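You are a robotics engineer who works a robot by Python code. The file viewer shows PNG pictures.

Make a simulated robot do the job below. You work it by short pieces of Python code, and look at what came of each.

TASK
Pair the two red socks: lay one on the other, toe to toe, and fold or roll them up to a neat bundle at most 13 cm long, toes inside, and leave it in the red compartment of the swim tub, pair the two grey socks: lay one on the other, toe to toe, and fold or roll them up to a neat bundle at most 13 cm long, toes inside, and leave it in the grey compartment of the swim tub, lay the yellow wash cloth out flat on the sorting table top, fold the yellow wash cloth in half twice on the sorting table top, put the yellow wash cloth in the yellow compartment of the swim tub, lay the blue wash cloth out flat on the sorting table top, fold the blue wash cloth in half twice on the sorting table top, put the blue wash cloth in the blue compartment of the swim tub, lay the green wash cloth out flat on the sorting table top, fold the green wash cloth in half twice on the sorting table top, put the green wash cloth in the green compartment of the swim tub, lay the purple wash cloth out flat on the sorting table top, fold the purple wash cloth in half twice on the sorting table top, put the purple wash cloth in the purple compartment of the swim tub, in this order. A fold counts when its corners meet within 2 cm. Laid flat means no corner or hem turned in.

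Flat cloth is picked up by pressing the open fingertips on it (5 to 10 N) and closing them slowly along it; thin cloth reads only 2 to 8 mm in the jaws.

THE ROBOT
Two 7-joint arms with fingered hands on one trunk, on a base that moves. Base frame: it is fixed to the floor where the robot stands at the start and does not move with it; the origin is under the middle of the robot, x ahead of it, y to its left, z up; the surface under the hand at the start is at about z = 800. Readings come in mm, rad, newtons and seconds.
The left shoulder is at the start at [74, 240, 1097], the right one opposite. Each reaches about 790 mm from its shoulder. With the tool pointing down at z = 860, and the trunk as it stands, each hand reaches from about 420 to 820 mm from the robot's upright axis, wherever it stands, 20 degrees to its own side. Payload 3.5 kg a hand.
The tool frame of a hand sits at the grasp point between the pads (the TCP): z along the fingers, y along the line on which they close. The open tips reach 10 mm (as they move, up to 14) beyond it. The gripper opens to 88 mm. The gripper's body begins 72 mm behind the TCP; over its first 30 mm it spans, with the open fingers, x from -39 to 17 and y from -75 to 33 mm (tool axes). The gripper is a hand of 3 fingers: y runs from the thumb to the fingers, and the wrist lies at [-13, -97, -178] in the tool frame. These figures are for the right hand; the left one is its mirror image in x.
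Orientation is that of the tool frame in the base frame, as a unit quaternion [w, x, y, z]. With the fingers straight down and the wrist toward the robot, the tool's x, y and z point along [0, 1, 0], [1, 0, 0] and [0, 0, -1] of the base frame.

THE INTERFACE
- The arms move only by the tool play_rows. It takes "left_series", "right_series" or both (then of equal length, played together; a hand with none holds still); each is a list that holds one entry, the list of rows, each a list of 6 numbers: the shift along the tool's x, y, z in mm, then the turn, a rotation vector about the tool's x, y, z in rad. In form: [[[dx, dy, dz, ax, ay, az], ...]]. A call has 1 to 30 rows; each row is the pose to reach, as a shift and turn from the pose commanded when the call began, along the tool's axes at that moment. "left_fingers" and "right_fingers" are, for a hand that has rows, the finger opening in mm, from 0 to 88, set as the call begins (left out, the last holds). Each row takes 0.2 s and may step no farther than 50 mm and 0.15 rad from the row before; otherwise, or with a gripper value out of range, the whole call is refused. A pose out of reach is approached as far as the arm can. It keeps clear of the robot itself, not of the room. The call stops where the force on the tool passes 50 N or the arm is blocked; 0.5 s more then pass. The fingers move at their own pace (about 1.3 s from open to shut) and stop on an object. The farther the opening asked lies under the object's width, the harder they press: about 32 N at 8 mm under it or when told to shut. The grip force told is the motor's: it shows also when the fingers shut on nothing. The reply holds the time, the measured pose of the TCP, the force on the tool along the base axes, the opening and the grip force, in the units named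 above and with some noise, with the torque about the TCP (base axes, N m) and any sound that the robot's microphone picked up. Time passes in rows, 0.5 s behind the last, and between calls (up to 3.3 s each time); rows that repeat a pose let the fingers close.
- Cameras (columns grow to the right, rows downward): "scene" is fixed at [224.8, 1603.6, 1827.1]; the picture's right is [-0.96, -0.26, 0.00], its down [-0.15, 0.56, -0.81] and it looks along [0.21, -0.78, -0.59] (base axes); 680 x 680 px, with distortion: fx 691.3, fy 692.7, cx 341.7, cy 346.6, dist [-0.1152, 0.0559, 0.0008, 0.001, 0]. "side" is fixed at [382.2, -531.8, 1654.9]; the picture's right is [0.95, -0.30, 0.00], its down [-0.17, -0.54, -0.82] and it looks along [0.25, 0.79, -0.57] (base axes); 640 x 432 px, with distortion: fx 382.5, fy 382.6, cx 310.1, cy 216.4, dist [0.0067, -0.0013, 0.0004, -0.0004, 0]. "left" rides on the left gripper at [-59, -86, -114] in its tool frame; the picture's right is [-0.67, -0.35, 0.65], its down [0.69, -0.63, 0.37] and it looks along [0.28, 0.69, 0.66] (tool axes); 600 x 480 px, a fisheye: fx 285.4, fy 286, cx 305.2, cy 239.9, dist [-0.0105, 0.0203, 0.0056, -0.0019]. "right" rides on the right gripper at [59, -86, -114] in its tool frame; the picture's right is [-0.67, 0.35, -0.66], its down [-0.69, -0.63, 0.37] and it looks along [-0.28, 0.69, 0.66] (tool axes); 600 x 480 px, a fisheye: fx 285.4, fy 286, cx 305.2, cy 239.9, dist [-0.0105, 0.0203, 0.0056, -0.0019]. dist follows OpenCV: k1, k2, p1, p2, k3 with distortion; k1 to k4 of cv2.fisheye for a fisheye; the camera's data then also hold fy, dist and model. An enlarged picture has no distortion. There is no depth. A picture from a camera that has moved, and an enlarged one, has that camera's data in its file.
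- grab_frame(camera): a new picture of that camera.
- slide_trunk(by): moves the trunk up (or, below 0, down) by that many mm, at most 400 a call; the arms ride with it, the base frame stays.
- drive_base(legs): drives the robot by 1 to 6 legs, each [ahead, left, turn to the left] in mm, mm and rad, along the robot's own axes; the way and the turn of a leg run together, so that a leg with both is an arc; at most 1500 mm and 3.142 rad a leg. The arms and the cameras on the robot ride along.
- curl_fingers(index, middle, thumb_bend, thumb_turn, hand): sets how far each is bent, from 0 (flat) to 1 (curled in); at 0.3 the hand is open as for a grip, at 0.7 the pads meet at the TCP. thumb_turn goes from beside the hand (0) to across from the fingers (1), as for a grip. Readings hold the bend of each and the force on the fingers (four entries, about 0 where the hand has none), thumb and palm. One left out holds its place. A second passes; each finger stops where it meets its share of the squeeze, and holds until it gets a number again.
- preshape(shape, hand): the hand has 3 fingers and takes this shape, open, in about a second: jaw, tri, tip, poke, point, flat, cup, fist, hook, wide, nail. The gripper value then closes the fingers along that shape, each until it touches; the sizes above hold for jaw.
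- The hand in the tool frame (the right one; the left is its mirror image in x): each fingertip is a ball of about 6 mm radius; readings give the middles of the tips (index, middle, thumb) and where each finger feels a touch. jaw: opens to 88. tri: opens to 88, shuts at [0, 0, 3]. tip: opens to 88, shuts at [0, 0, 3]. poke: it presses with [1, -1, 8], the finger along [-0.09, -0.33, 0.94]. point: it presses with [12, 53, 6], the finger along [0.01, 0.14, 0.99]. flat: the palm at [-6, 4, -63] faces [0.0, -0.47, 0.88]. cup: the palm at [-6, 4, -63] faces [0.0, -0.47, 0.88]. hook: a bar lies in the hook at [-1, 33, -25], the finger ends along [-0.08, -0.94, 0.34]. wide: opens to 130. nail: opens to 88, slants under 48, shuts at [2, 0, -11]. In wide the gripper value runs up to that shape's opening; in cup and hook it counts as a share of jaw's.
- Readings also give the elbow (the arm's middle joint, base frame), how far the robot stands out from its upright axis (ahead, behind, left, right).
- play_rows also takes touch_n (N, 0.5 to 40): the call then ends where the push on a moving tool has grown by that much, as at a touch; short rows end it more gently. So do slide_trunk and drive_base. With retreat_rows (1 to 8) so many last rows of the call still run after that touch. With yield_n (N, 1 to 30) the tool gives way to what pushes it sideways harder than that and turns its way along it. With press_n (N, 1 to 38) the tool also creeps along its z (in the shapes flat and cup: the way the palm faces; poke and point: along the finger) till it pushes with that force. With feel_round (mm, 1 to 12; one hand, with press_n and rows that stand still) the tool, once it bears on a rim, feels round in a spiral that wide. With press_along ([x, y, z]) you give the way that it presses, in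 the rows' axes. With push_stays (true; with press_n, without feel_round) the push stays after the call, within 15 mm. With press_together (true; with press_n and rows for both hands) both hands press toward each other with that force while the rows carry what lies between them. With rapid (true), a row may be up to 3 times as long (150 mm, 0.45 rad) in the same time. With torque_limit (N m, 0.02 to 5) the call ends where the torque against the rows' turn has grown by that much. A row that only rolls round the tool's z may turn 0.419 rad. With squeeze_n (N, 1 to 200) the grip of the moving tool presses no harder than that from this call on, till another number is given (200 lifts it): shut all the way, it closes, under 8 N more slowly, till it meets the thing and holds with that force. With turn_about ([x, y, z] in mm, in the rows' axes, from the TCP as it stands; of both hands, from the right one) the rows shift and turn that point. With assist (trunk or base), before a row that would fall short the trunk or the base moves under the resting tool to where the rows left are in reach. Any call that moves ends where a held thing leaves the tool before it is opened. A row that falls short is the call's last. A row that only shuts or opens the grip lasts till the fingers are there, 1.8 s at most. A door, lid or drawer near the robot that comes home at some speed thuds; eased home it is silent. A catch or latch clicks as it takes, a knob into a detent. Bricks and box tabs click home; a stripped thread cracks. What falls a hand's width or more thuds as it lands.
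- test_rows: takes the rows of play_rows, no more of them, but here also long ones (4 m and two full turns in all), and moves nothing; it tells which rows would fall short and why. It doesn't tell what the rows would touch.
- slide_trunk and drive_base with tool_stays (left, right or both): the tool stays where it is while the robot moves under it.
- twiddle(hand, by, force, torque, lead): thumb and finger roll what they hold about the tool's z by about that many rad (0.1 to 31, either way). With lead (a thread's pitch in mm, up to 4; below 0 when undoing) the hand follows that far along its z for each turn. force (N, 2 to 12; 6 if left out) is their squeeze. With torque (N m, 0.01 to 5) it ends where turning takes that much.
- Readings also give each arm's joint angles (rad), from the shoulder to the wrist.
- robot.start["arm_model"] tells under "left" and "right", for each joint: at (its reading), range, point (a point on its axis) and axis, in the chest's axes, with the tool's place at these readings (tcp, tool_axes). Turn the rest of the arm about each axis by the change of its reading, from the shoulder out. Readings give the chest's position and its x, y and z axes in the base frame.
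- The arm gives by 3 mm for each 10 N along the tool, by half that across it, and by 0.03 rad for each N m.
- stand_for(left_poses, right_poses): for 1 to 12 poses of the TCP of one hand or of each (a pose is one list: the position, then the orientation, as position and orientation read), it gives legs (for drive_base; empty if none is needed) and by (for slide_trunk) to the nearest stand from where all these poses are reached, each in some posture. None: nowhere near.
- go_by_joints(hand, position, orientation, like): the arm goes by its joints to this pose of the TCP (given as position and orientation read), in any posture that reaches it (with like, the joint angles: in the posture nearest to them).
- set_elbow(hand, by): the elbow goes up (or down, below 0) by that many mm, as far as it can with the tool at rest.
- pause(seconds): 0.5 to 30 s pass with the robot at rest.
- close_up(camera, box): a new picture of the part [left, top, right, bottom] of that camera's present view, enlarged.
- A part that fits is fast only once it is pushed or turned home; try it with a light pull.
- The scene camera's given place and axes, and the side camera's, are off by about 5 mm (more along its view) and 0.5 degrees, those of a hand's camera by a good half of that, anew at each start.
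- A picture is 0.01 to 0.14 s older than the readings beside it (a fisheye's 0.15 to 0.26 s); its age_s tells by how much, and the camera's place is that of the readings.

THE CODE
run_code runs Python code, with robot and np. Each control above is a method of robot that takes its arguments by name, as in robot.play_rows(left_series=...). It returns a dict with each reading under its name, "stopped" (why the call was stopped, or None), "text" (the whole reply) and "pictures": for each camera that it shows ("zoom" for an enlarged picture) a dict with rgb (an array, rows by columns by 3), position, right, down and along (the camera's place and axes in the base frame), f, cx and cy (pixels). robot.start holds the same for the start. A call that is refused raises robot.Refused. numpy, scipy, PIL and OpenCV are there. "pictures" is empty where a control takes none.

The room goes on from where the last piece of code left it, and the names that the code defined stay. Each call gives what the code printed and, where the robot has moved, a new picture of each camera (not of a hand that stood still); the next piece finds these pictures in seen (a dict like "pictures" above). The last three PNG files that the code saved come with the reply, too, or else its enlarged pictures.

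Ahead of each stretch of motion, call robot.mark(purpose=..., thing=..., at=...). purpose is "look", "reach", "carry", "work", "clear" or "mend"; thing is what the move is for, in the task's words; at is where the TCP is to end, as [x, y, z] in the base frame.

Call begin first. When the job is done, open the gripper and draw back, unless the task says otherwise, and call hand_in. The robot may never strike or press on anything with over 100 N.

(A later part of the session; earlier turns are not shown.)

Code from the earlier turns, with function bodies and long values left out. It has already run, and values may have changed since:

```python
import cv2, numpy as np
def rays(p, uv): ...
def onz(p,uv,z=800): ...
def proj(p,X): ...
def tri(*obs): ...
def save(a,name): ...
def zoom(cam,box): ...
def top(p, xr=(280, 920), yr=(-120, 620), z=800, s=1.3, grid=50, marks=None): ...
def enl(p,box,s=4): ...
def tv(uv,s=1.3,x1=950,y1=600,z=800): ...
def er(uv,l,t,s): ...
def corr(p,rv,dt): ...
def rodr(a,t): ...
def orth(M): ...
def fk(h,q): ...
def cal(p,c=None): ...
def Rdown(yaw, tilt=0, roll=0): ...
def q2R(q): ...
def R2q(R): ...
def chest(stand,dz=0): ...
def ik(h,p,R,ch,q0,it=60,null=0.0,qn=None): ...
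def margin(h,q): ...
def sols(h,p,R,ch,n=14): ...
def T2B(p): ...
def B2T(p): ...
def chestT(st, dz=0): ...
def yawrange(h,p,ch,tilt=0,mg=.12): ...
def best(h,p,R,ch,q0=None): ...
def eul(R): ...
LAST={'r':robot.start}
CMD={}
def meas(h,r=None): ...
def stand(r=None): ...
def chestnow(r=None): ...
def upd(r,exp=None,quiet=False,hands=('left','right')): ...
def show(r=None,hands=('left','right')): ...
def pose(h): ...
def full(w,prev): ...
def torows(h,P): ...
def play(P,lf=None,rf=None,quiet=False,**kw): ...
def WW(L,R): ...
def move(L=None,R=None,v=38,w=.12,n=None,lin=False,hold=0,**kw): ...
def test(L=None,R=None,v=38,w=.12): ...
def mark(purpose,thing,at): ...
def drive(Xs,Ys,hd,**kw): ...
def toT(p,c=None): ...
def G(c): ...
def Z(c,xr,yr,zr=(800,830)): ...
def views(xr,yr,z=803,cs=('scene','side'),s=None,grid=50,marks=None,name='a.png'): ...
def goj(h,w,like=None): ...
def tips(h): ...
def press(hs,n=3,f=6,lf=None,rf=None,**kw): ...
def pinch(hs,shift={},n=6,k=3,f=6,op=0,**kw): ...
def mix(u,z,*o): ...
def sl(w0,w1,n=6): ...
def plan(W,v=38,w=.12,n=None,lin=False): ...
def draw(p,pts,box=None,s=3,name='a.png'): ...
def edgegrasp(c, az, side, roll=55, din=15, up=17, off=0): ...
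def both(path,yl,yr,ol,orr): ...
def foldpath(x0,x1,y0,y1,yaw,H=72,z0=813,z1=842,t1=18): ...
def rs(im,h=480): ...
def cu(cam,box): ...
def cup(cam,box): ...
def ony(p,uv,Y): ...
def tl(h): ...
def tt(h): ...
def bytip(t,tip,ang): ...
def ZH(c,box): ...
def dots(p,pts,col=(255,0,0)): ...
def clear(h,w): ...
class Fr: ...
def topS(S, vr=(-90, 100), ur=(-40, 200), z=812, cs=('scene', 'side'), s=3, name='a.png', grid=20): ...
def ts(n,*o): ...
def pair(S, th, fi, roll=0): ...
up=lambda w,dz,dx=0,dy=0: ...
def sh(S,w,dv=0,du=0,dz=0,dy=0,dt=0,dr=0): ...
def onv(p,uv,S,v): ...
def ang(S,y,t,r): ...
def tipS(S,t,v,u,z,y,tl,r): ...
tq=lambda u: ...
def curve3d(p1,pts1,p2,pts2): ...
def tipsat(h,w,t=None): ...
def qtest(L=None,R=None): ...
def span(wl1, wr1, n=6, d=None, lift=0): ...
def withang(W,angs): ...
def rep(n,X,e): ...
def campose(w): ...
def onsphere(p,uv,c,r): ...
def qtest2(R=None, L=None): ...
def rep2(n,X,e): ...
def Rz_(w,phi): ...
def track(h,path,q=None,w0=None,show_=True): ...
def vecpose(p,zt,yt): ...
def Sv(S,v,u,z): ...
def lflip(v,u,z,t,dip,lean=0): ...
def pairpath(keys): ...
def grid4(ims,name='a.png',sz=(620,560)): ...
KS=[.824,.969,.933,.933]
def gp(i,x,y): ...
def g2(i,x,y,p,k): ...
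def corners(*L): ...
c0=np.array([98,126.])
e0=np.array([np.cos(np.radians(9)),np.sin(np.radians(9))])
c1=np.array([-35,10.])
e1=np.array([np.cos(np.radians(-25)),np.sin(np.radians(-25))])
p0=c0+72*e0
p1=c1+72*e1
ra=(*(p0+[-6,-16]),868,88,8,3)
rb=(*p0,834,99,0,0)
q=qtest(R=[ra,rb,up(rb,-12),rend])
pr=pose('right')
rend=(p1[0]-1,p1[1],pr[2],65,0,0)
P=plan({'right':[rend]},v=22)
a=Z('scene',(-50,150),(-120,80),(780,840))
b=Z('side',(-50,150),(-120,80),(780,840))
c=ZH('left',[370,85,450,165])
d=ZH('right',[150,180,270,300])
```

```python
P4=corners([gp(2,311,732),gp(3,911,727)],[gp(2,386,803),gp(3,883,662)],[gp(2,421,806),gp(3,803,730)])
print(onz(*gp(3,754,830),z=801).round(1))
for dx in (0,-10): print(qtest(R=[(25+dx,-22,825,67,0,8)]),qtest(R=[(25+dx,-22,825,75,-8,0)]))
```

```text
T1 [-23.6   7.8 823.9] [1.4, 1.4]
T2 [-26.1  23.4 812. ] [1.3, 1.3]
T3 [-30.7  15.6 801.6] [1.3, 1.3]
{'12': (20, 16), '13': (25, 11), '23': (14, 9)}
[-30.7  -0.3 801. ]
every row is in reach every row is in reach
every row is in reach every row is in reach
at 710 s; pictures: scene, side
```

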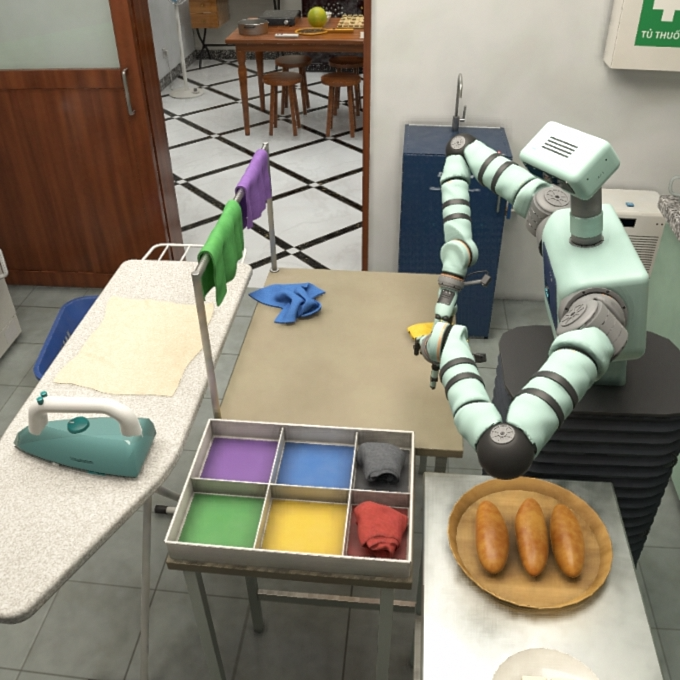

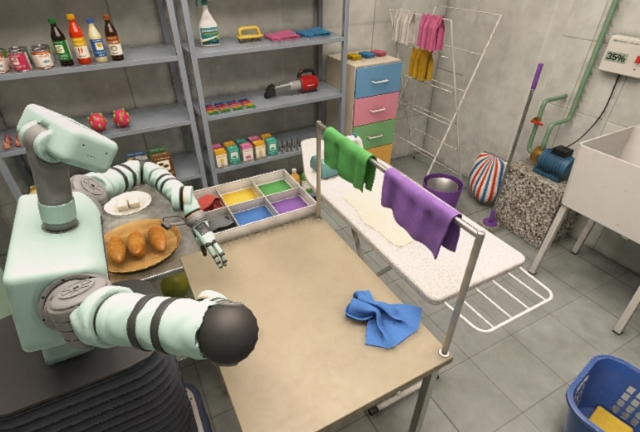

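```python
pr=pose('right');r1=(24,-19,pr[2],67,0,7)
g=np.array([-11,-9,811.]);hd=np.array([np.cos(np.radians(-45)),np.sin(np.radians(-45)),0])
L1=(30,135,880,-68,22,0);L2=(*(g-62*hd+[6,8,22]),-52,36,0);L3=(*(g-40*hd),-45,40,0)
R2=(30,-22,858,67,0,8);R3=(110,-90,915,55,5,8);R4=(190,-190,950,40,10,0)
q=qtest(L=[L1,L2,L3,(*g,-45,40,0)]);print(q)
for w in (L1,L2,L3): print([np.round(x) for x in clear('left',w)[1::2]])
print(qtest(R=[r1,R2,R3,R4]))
```

```text
left hand would fall short: row 3, 4, 5, 6, 7, 8, 9, 10 (row 3: joint 4 at its end (1 is at the shoulder); short by 19.0 mm and 0.052 rad; another posture of the arm reaches the last pose; with assist the robot looks for a place from which the rows are in reach)
[array([ 30., 239., 919.]), array([ -17.,  285., 1009.]), array([-71., 226., 953.])]
[array([-82., 148., 847.]), array([-151.,  195.,  920.]), array([-179.,  114.,  875.])]
[array([-85., 120., 818.]), array([-164.,  162.,  885.]), array([-179.,   76.,  843.])]
right hand would fall short: row 4 (row 4: joint 3 at its end (1 is at the shoulder); short by 7.0 mm and 0.0 rad; another posture of the arm reaches the last pose; with assist the robot looks for a place from which the rows are in reach)
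at 713 s; pictures: scene, side
```

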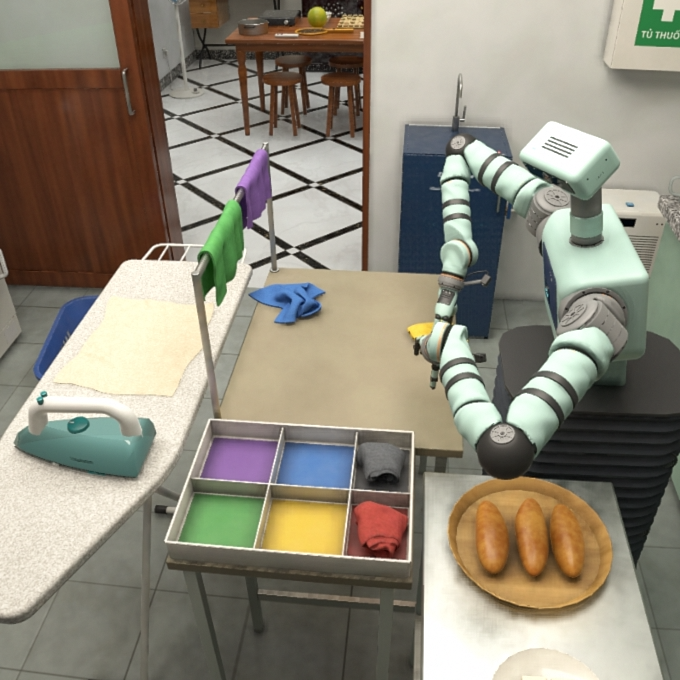

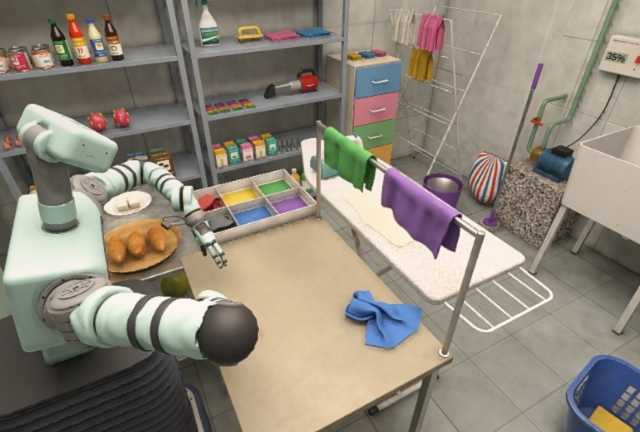

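```python
sc=G('scene');sd=G('side')
for z_ in (740,770,800,830):
    print(z_,onz(sc,(499,340),z_).round(),onz(sc,(503,385),z_).round(),onz(sc,(520,408),z_).round(),'|',onz(G('right'),(20,125),z_).round(),onz(G('right'),(200,5),z_).round(),'|',onz(G('left'),(468,38),z_).round())
L1=(48,122,858,-72,29,0);L2=(-26,44,824,-56,39,0);L3=(*(g-38*hd),-48,40,0)
print(qtest(L=[L1,L2,L3,(*g,-46,40,0)]))
R3=(110,-80,900,58,10,8);R4=(220,-170,930,40,15,0);print(qtest(R=[r1,R2,R3,R4]))
```

```text
740 [-124. -128.  740.] [-118.   63.  740.] [-151.  146.  740.] | [-181.   63.  740.] [-148.  433.  740.] | [-193. -217.  740.]
770 [-117.  -86.  770.] [-111.  100.  770.] [-143.  181.  770.] | [-161.   42.  770.] [-134.  357.  770.] | [-170. -155.  770.]
800 [-109.  -43.  800.] [-103.  137.  800.] [-135.  216.  800.] | [-142.   22.  800.] [-119.  282.  800.] | [-148.  -93.  800.]
830 [-102.   -1.  830.] [-96. 174. 830.] [-127.  250.  830.] | [-123.    2.  830.] [-105.  206.  830.] | [-125.  -30.  830.]
every row is in reach
right hand would fall short: row 4 (row 4: joint 3 at its end (1 is at the shoulder); short by 7.0 mm and 0.017 rad; another posture of the arm reaches the last pose; with assist the robot looks for a place from which the rows are in reach)
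at 722 s; pictures: scene, side
```

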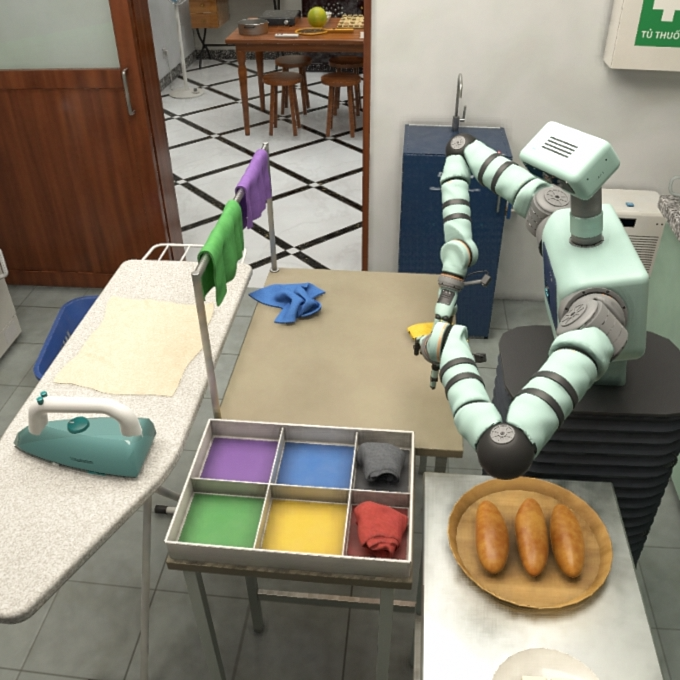

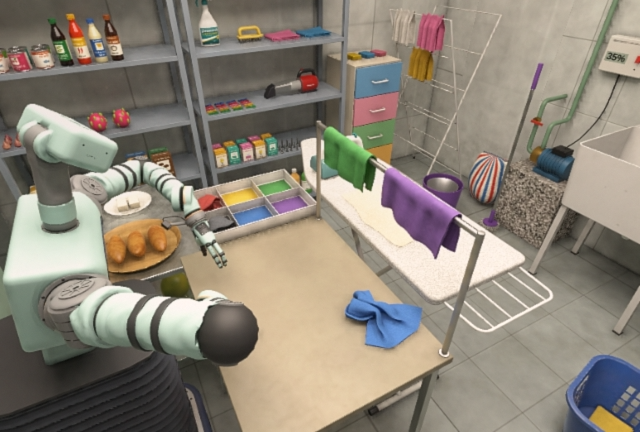

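```python
L1=(48,122,860,-72,29,-3);L2=(-26,44,824,-57,37,-7);L3=(*(g-38*hd),-49,37,-8);Lg=(*g,-47,37,-8)
print(qtest(L=[L1,L2,L3,Lg]),[np.round(x) for x in clear('left',L3)[1::2]])
opts=[[(36,-22,856,67,0,8),(120,-70,885,66,6,6),(215,-130,915,55,15,0)],[(45,-22,856,67,3,6),(140,-50,880,70,10,4),(230,-110,915,65,15,0)],[(40,-25,856,62,6,4),(130,-70,875,55,20,0),(230,-130,915,45,25,0)]]
for o in opts: print(qtest(R=[r1]+o)[:140])
```

```text
every row is in reach [array([-66., 125., 818.]), array([-129.,  180.,  892.]), array([-163.,   97.,  856.])]
right hand would fall short: row 4 (row 4: joint 3 at its end (1 is at the shoulder); short by 10.0 mm and 0.0 rad; another posture of the a
every row is in reach
every row is in reach
at 725 s; pictures: scene, side
```

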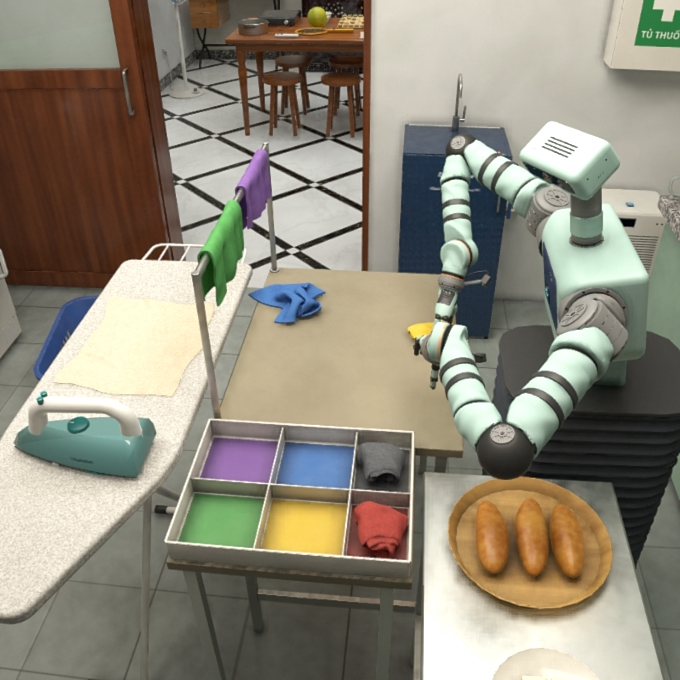

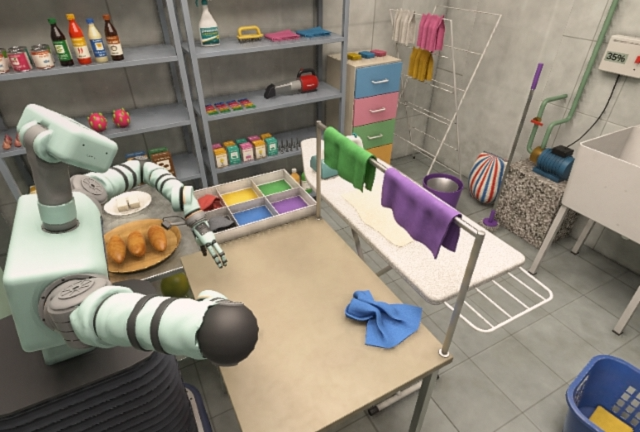

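```python
play({'right':np.array(sl(pose('right'),r1,3))},press_n=3.5)
mark('reach','yellow wash cloth',Lg)
WL=[(68,165,874,-73,19,0),L1,L2,L3];WR=[(28,-21,850,65,2,6)]+opts[2]
WR[1]=(75,-45,868,59,12,3)
q=qtest(L=WL,R=WR);print(q)
if q.startswith('every'):
    move(L=WL,R=WR,lf=62,v=34)
    a=Z('scene',(-50,150),(-120,80),(780,840));b=Z('side',(-50,150),(-120,80),(780,840));c=ZH('left',[230,170,450,390]);d=G('right');grid4([a,b,c,d])
```

```text
t 727.7 stopped: None
  R [ 22.9 -17.6 825.4] [68.6  0.1  7.2] F [0.6 0.1 4. ] open 34.2 grip 0.8 q [ 1.9  1.3 -2.3  2.5  0.6 -0.3  1.1]
  > right joints allow a turn about the tool's z of: [0.0, -3.665]
every row is in reach
t 731.2 stopped: None
  L [-38.3  16.8 811.5] [-49.4  37.   -7.5] F [-0.1 -0.8 -0.5] open 63.0 grip 0.0 q [-0.   0.3 -1.   2.3  0.1 -0.8  0.4]
  R [ 235.  -124.2  913.8] [46.8 24.8  0.3] F [-0.3  0.6 -0.7] open 44.3 grip 0.1 q [ 1.7  1.6 -1.9  2.   0.3  0.1  1.2]
  > left joints allow a turn about the tool's z of: [2.269, -0.175] | right joints allow a turn about the tool's z of: [1.745, -4.887] | the left forearm leant on something, up to 24 N
k 0.824 (680, 680, 3)
k 0.969 (435, 640, 3)
k 0.933 (600, 600, 3)
k 1.033 (480, 600, 3)
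at 731 s; pictures: scene, right, left, side, a.png
```

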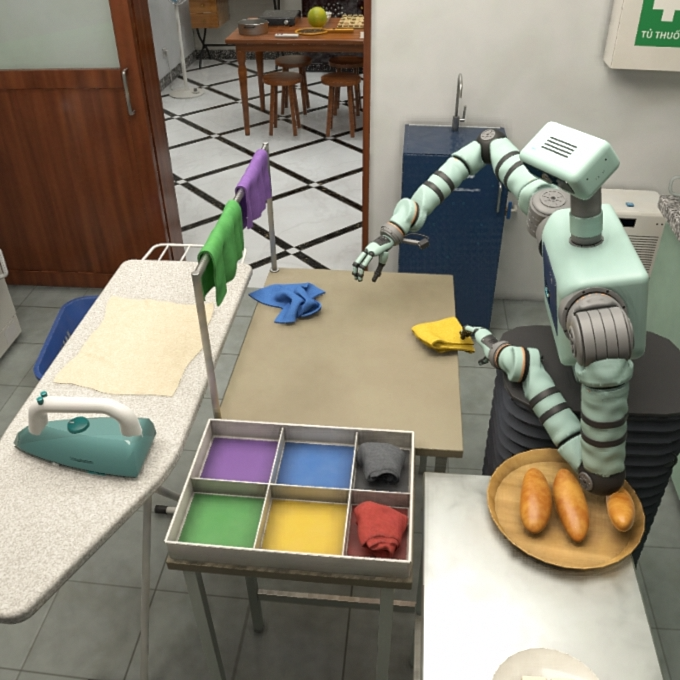

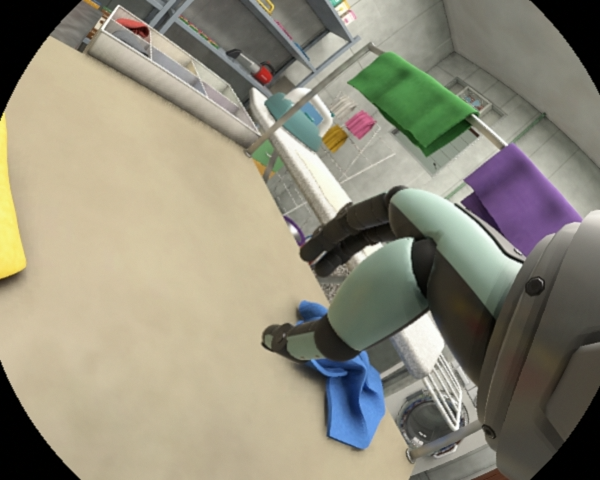

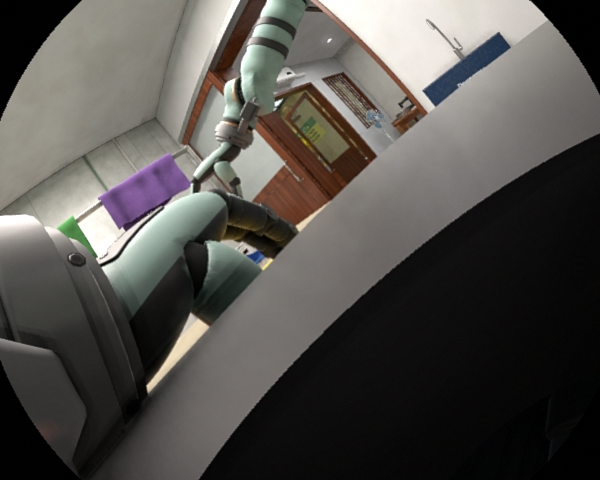

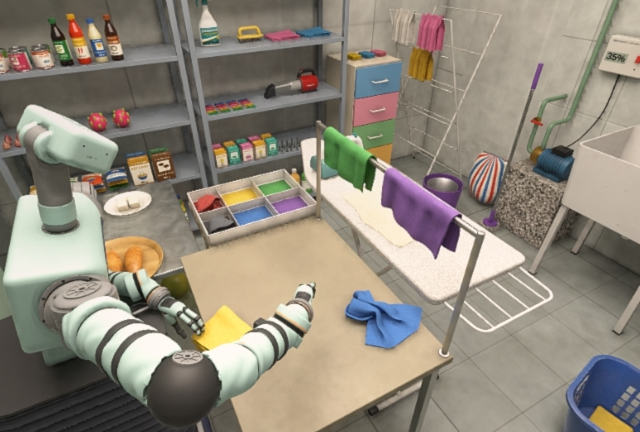

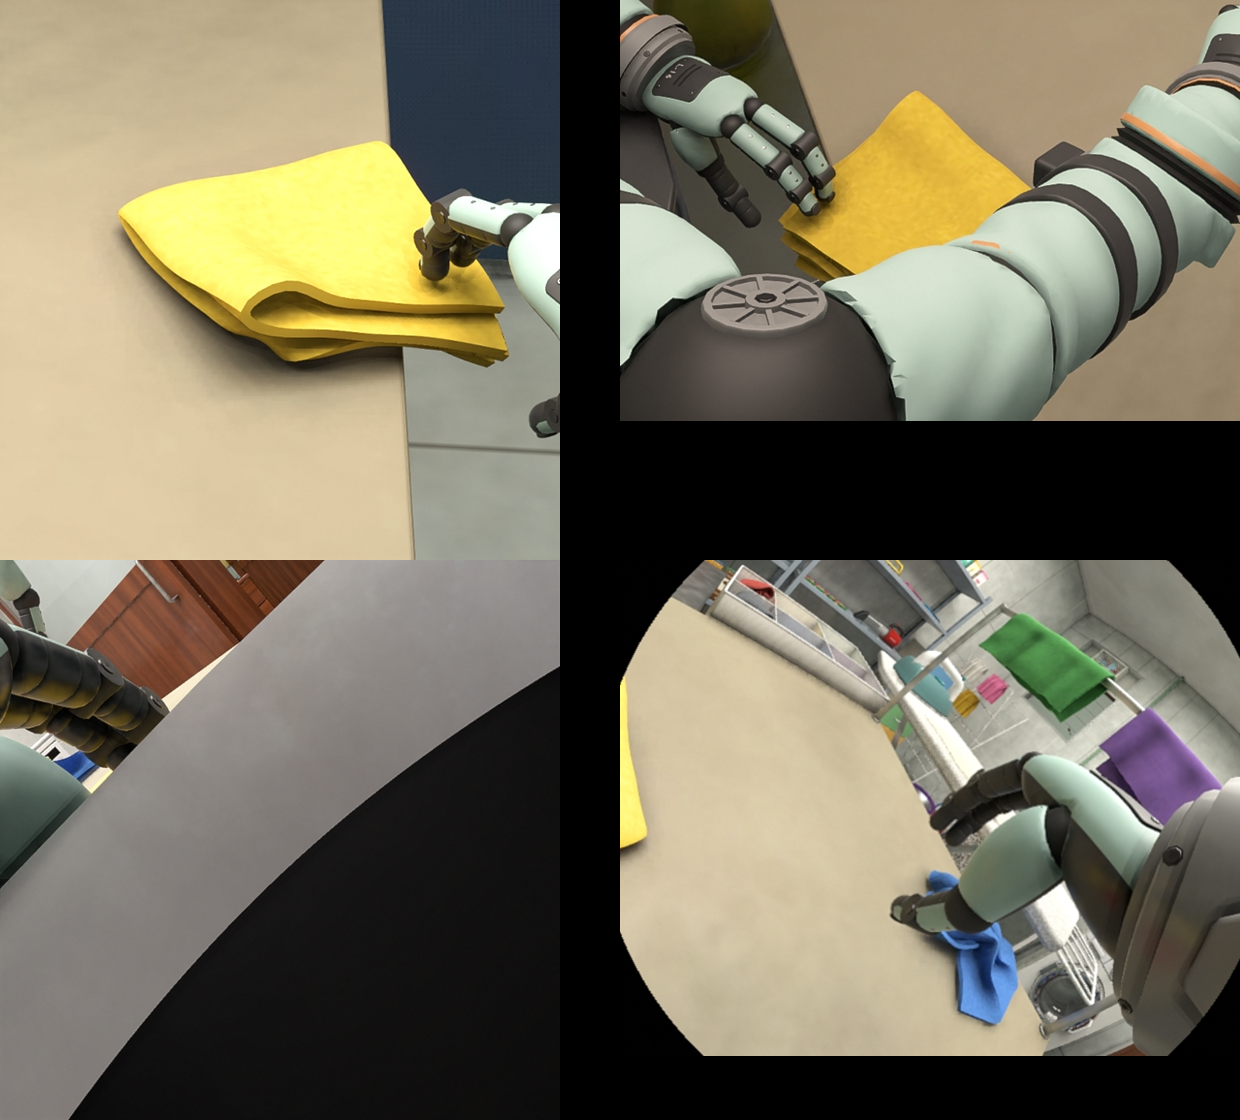

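```python
print('elbow',B2T(LAST['r']['left_elbow']).round(), LAST['r']['left_joint angles'])
s0=toT(robot.start['pictures']['scene'],'scene');d0=toT(robot.start['pictures']['side'],'side');s1=G('scene');d1=G('side')
xr=(-400,120);yr=(300,800)
ims=[top(p,xr,yr,765,1.2,50,None) for p in (s0,s1,d0,d1)]
save(np.concatenate([np.concatenate(ims[:2],1),np.concatenate(ims[2:],1)],0),'a.png')
a=ZH('scene',[470,420,670,600]);save(a['rgb'],'b.png');b=ZH('side',[70,200,220,310]);save(b['rgb'],'c.png')
```

```text
elbow [-277.  410.  805.] [-0.037, 0.265, -1.018, 2.33, 0.098, -0.796, 0.358]
at 731 s; pictures: a.png, b.png, c.png
```

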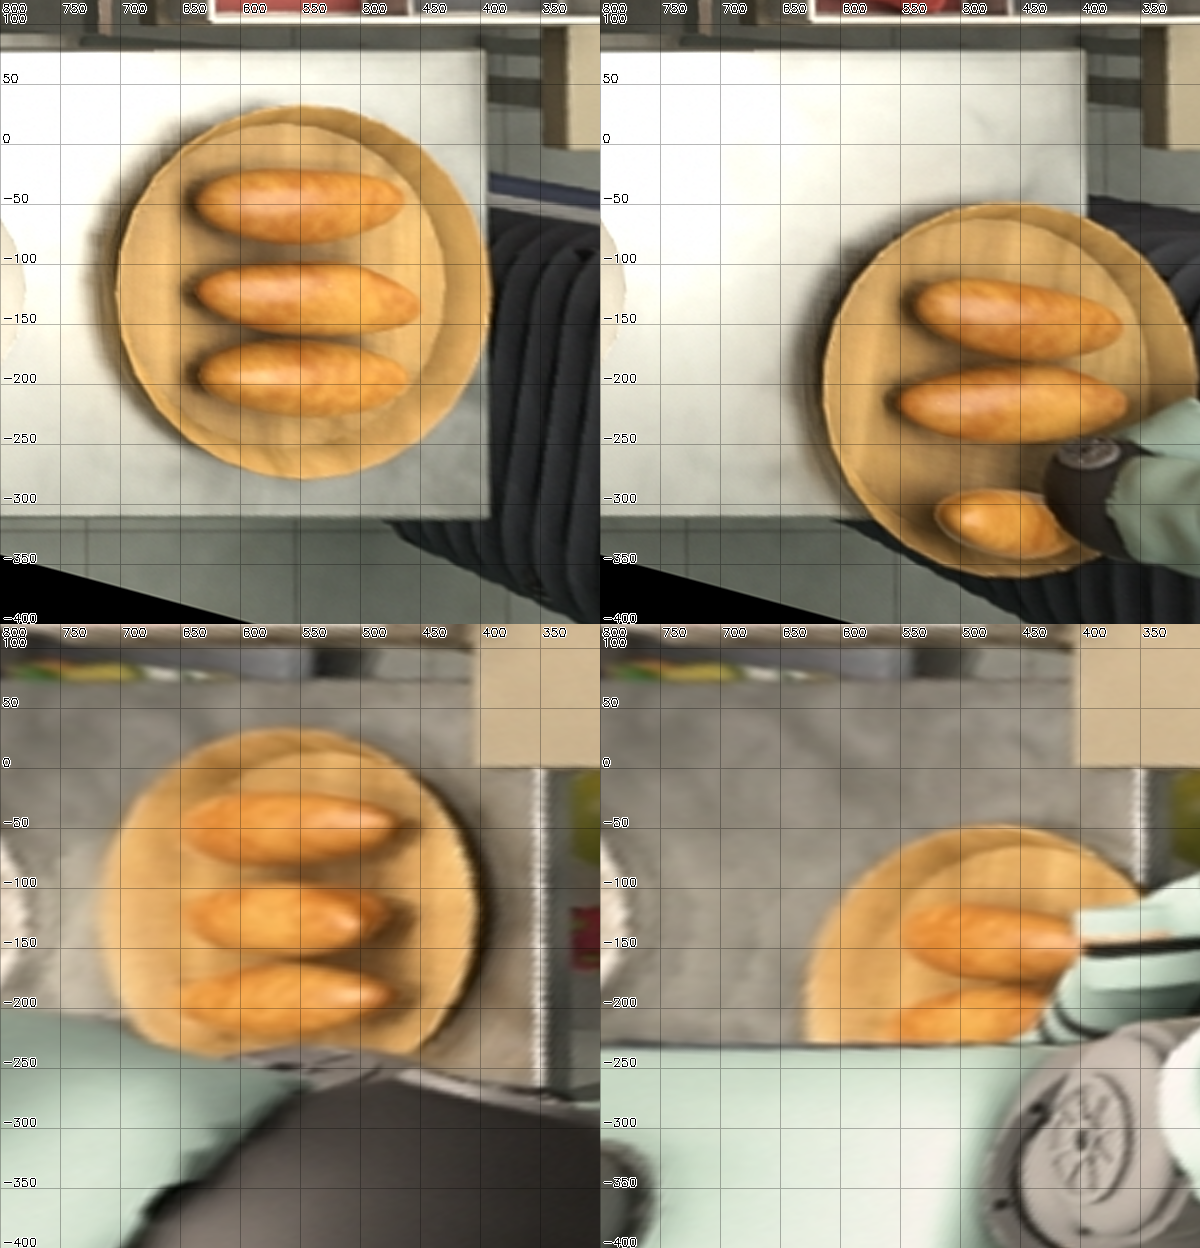

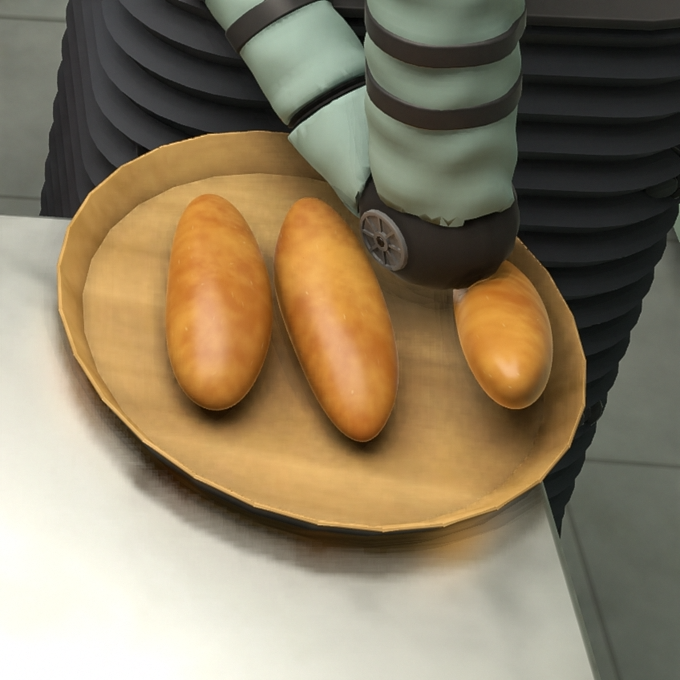

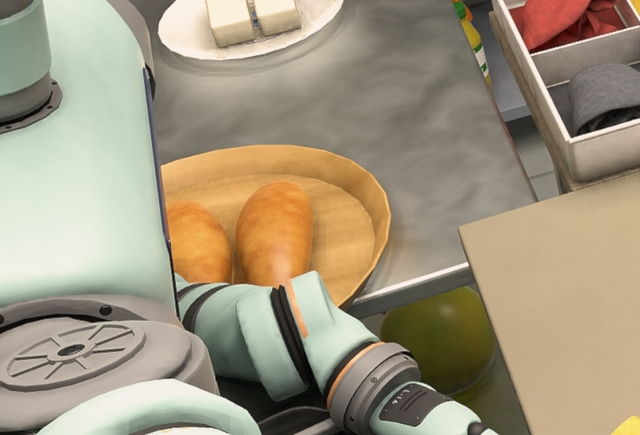

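```python
pl=pose('left');mark('mend','bread tray',up(pl,120))
r=robot.slide_trunk(by=120);CMD.clear();upd(r)
print('elbow',B2T(r['left_elbow']).round(),'chest',B2T(r['chest position']).round(),r['chest axes'])
a=ZH('scene',[470,420,670,600]);b=ZH('side',[70,200,220,310]);grid4([a,b])
```

```text
t 733.2 stopped: None
  L [-36.3  16.4 928.6] [-49.5  37.   -7.5] F [-0.3  0.5 -0.8] open 63.0 grip 0.0 q [-0.1  0.2 -1.   2.2  0.2 -0.8  0.3]
  R [ 235.8 -127.1 1032.8] [46.3 25.   0.4] F [-0.2 -0.2  0.4] open 44.3 grip 0.1 q [ 1.5  1.4 -1.9  1.8  0.3  0.2  1.2]
  > the left forearm leant on something, up to 9 N
elbow [-288.  408.  931.] chest [-300.  113. 1228.] [[0.9835, 0.1696, -0.0633], [-0.1699, 0.9855, 0.0012], [0.0625, 0.0096, 0.998]]
k 0.824 (680, 680, 3)
k 0.969 (435, 640, 3)
at 733 s; pictures: scene, right, left, side, a.png
```

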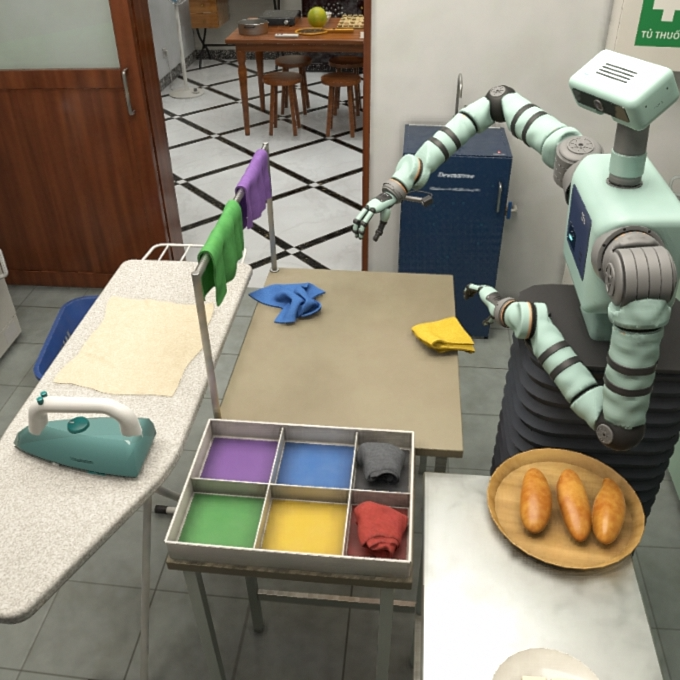

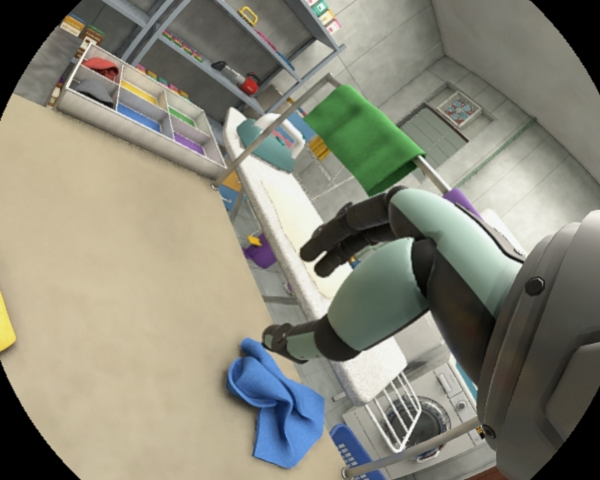

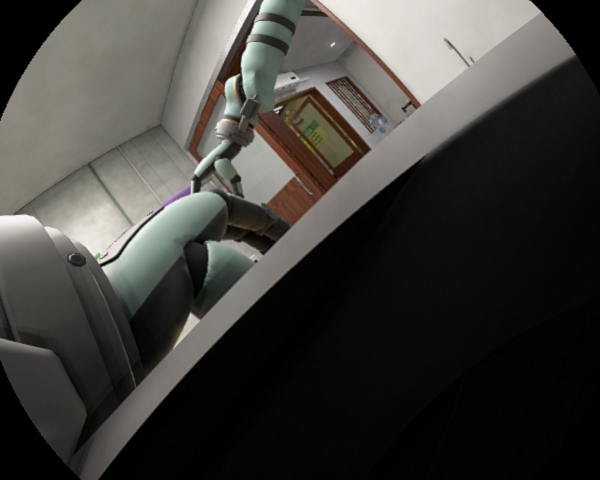

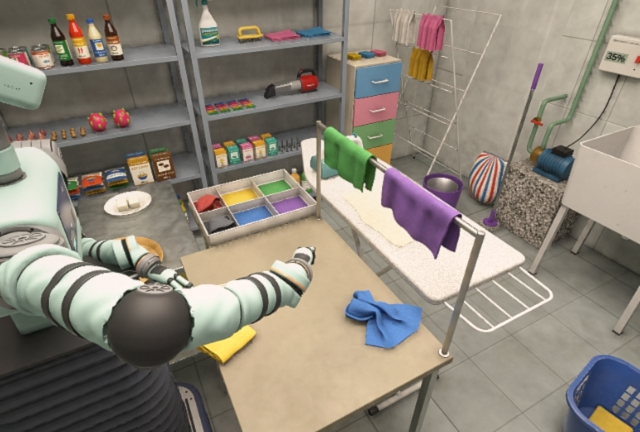

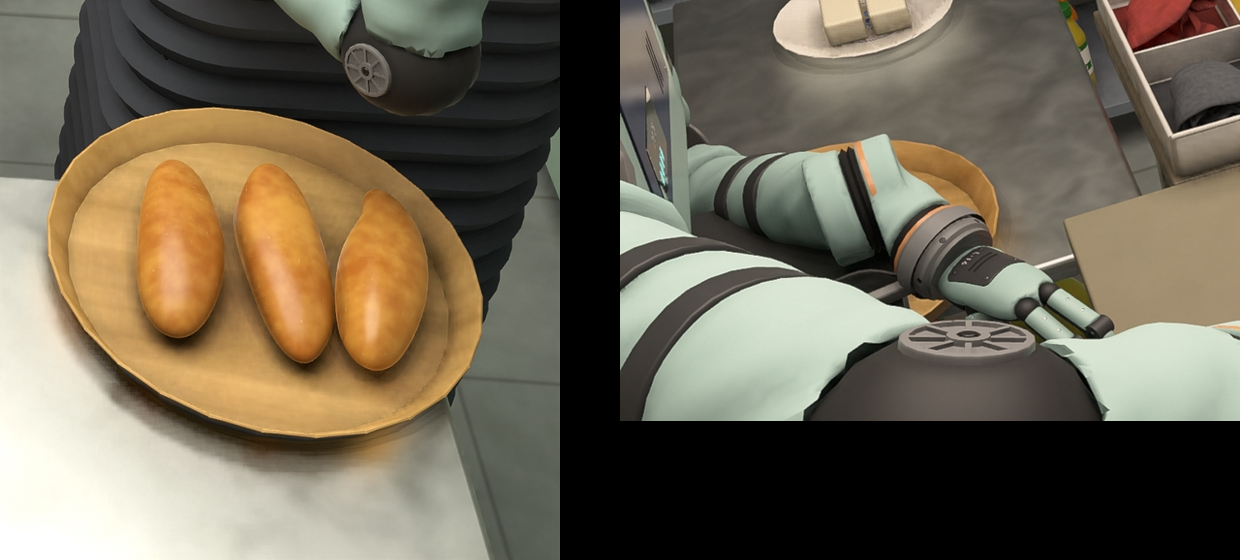

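```python
s1=G('scene');xr=(-400,80);yr=(280,760)
ims=[top(p,xr,yr,770,1.35,50,None) for p in (s0,s1)];save(np.concatenate(ims,1),'a.png')
def circ(P):
    P=np.array(P)[:,:2];A=np.c_[2*P,np.ones(len(P))];x=np.linalg.lstsq(A,(P**2).sum(1),rcond=None)[0];return x[:2].round(1),round(float(np.sqrt(x[2]+x[:2]@x[:2])),1)
KS[0]=.824
rim=[(213,108),(100,135),(49,225),(90,330),(200,410),(316,438),(440,405),(483,320),(440,215),(330,128)]
for z_ in(760,770,780):
    print(z_,circ([onz(*gp(0,*u),z=z_) for u in rim]), circ([onz(s0,u,z_) for u in((530,479),(475,492),(449,530),(470,578),(540,607),(595,590),(612,550),(585,500))]), circ([onz(d0,u,z_) for u in((140,220),(165,226),(178,245),(165,263),(135,273),(110,271))]))
gr=(-96,573,768,45,-6,0)
W=[(35,190,940,-35,22,-3),(15,440,905,12,6,0),(-88,572,835,43,-5,0),up(gr,10),gr,(-12,660,768,45,-6,0)]
track('left',W);print(qtest(L=W))
```

```text
760 (array([-208. ,  453.6]), 156.7) (array([-128.1,  545.4]), 153.8) (array([-123.6,  552.3]), 153.8)
770 (array([-204.7,  462.5]), 155.2) (array([-125.5,  553.4]), 152.4) (array([-122.8,  538. ]), 152.1)
780 (array([-201.3,  471.4]), 153.8) (array([-122.9,  561.5]), 151.0) (array([-122. ,  523.8]), 150.4)
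[ 0.1  0.7 -0.7  2.5  0.5 -1.2  0.8] 0.0 elb [-230.  528.  984.] z [ 0.3 -0.3 -0.9] y [ 0.8 -0.5  0.4] wr [ -80.  298. 1068.]
[-0.4  0.8 -0.1  2.5  0.6 -1.5  1.3] 0.0 elb [-347.  570. 1035.] z [ 0.1  0.  -1. ] y [1.  0.2 0.1] wr [-100.  429. 1072.]
[-0.6  0.5  0.3  2.3  0.7 -1.5  1.1] 0.0 elb [-441.  488. 1019.] z [-0.1 -0.1 -1. ] y [ 0.7  0.7 -0.1] wr [-156.  526. 1021.]
[-0.6  0.4  0.2  2.1  0.6 -1.3  1.1] 0.0 elb [-439.  475. 1010.] z [-0.1 -0.1 -1. ] y [ 0.7  0.7 -0.1] wr [-160.  527.  965.]
[-0.6  0.5  0.2  2.1  0.5 -1.2  1.1] 0.0 elb [-438.  479. 1011.] z [-0.1 -0.1 -1. ] y [ 0.7  0.7 -0.1] wr [-160.  527.  955.]
[-0.3  0.6  0.3  1.7  0.7 -1.2  1. ] 0.0 elb [-346.  525.  993.] z [-0.1 -0.1 -1. ] y [ 0.7  0.7 -0.1] wr [-76. 614. 955.]
left hand would fall short: row 8, 9, 10, 11, 12, 13, 14, 15, 16, 17, 18, 19, 20, 21, 22, 23, 24 (row 8: the arm would meet the robot's body; short by 32.0 mm and 0.105 rad; another posture of the arm reaches the last pose; with assist the robot looks for a place from which the rows are in reach)
at 733 s; pictures: scene, side, a.png
```

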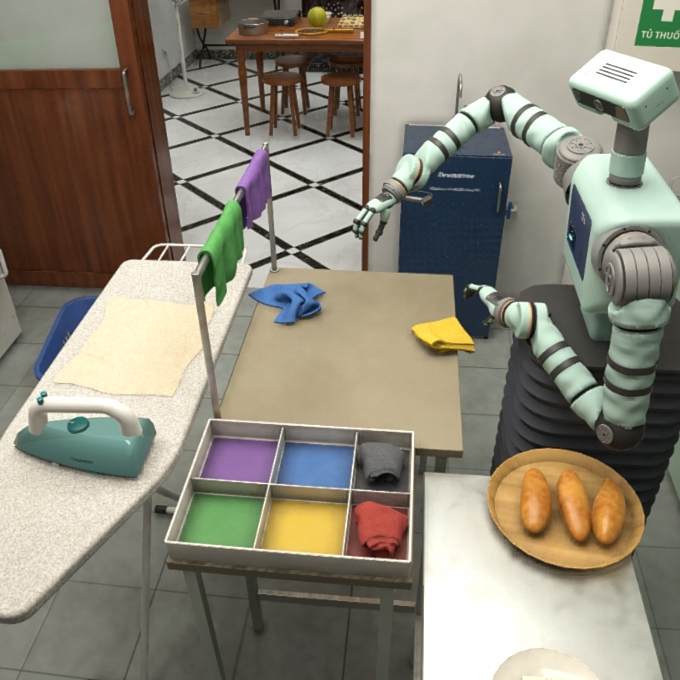

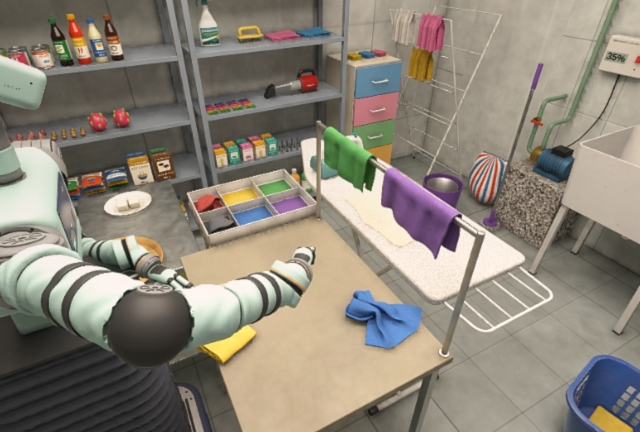

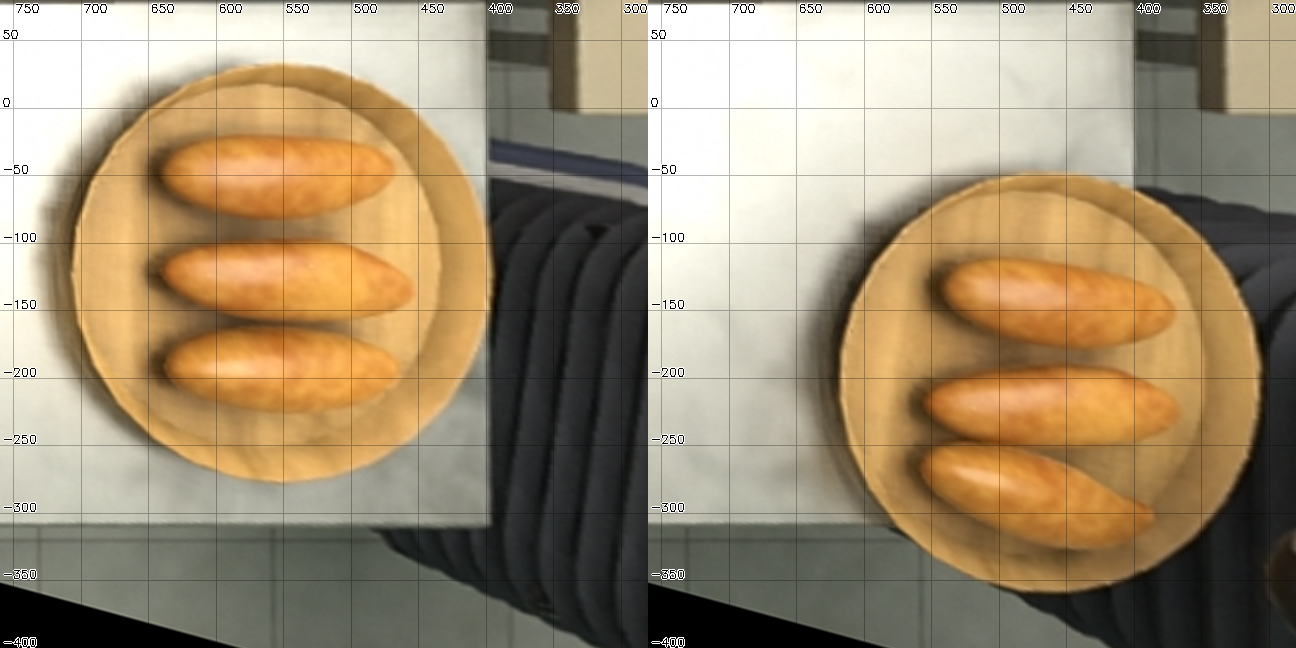

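```python
def elb(h,W,v=45):
    P=plan({h:W},v=v)[h];ch=chestnow();q=np.array(LAST['r'][h+'_joint angles']);E=[]
    for w in P:
        q,e,Ps=best(h,w[:3],Rdown(*w[3:]),ch,q0=q);E.append(np.r_[Ps[3],e])
    E=np.array(E);i=E[:,2].argmin();print(h,'elbow lowest',E[i].round(),'end',E[-1].round(),'maxerr',E[:,3].max().round(1),'q',q.round(1));return E
gr=(-95,570,766,45,-6,0)
for W in ([(75,150,925,-40,18,-3),(125,400,915,-5,0,0),(40,570,885,30,-5,0),(-80,575,830,43,-6,0),up(gr,22)],
          [(90,130,920,-45,15,-3),(150,400,915,-15,-5,0),(50,590,885,20,-8,0),(-80,580,825,40,-8,0),up(gr,22)]):
    elb('left',W);print(qtest(L=W)[:200])
```

```text
left elbow lowest [-242.  431.  936.    0.] end [-441.  492. 1022.    0.] maxerr 0.0 q [-0.6  0.5  0.2  2.1  0.6 -1.3  1.2]
every row is in reach
left elbow lowest [-238.  430.  936.    0.] end [-355.  632. 1155.    0.] maxerr 0.0 q [-0.6  1.3 -0.3  2.1  0.4 -1.1  2.1]
every row is in reach
at 733 s; pictures: scene, side
```

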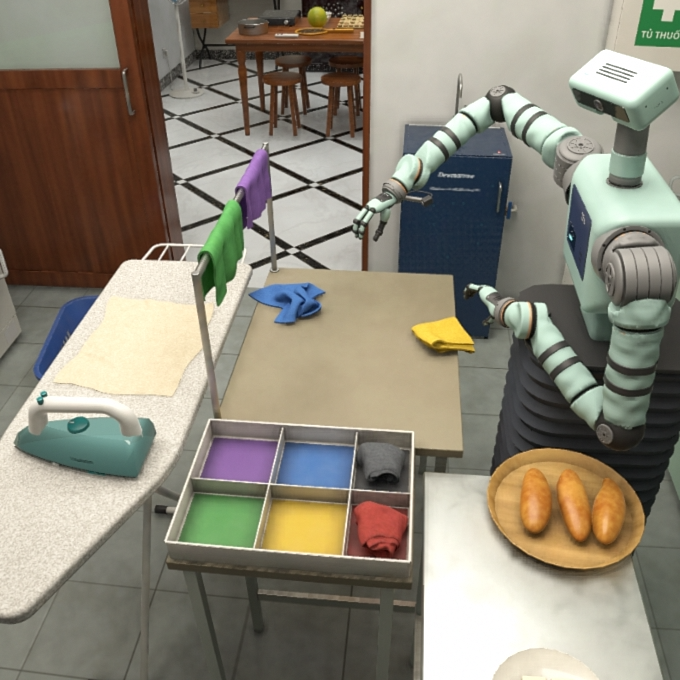

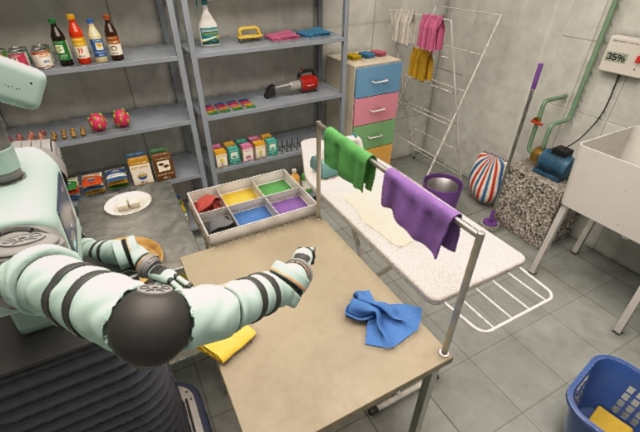

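```python
W=[(75,150,925,-40,18,-3),(125,400,915,-5,0,0),(40,570,885,30,-5,0),(-80,575,830,43,-6,0),up(gr,26)]
mark('mend','bread tray',gr)
move(L=W,lf=28,v=44)
print('elbow',B2T(LAST['r']['left_elbow']).round(),tips('left'))
c=ZH('left',[200,180,450,430]);a=ZH('scene',[450,440,590,590])
C0=np.array([-204,460.]);th=np.radians(np.arange(0,360,10));ring=np.c_[C0[0]+154*np.cos(th),C0[1]+154*np.sin(th),np.full(36,768)]
grid4([dots(c,ring),dots(a,ring)])
```

```text
t 737.9 stopped: None
  L [-101.6  568.6  788.3] [45.2 -6.3 -0.3] F [-0.3  0.4  0.6] open 29.1 grip 0.1 q [-0.6  0.4  0.2  2.2  0.6 -1.3  1.1]
  > left joints allow a turn about the tool's z of: [0.873, -1.571]
elbow [-447.  474. 1016.] [[ -84.4  578.9  782.6]
 [ -93.9  589.1  782.2]
 [-115.4  553.9  788. ]]
k 0.933 (600, 600, 3)
k 0.824 (680, 680, 3)
at 738 s; pictures: scene, left, side, a.png
```

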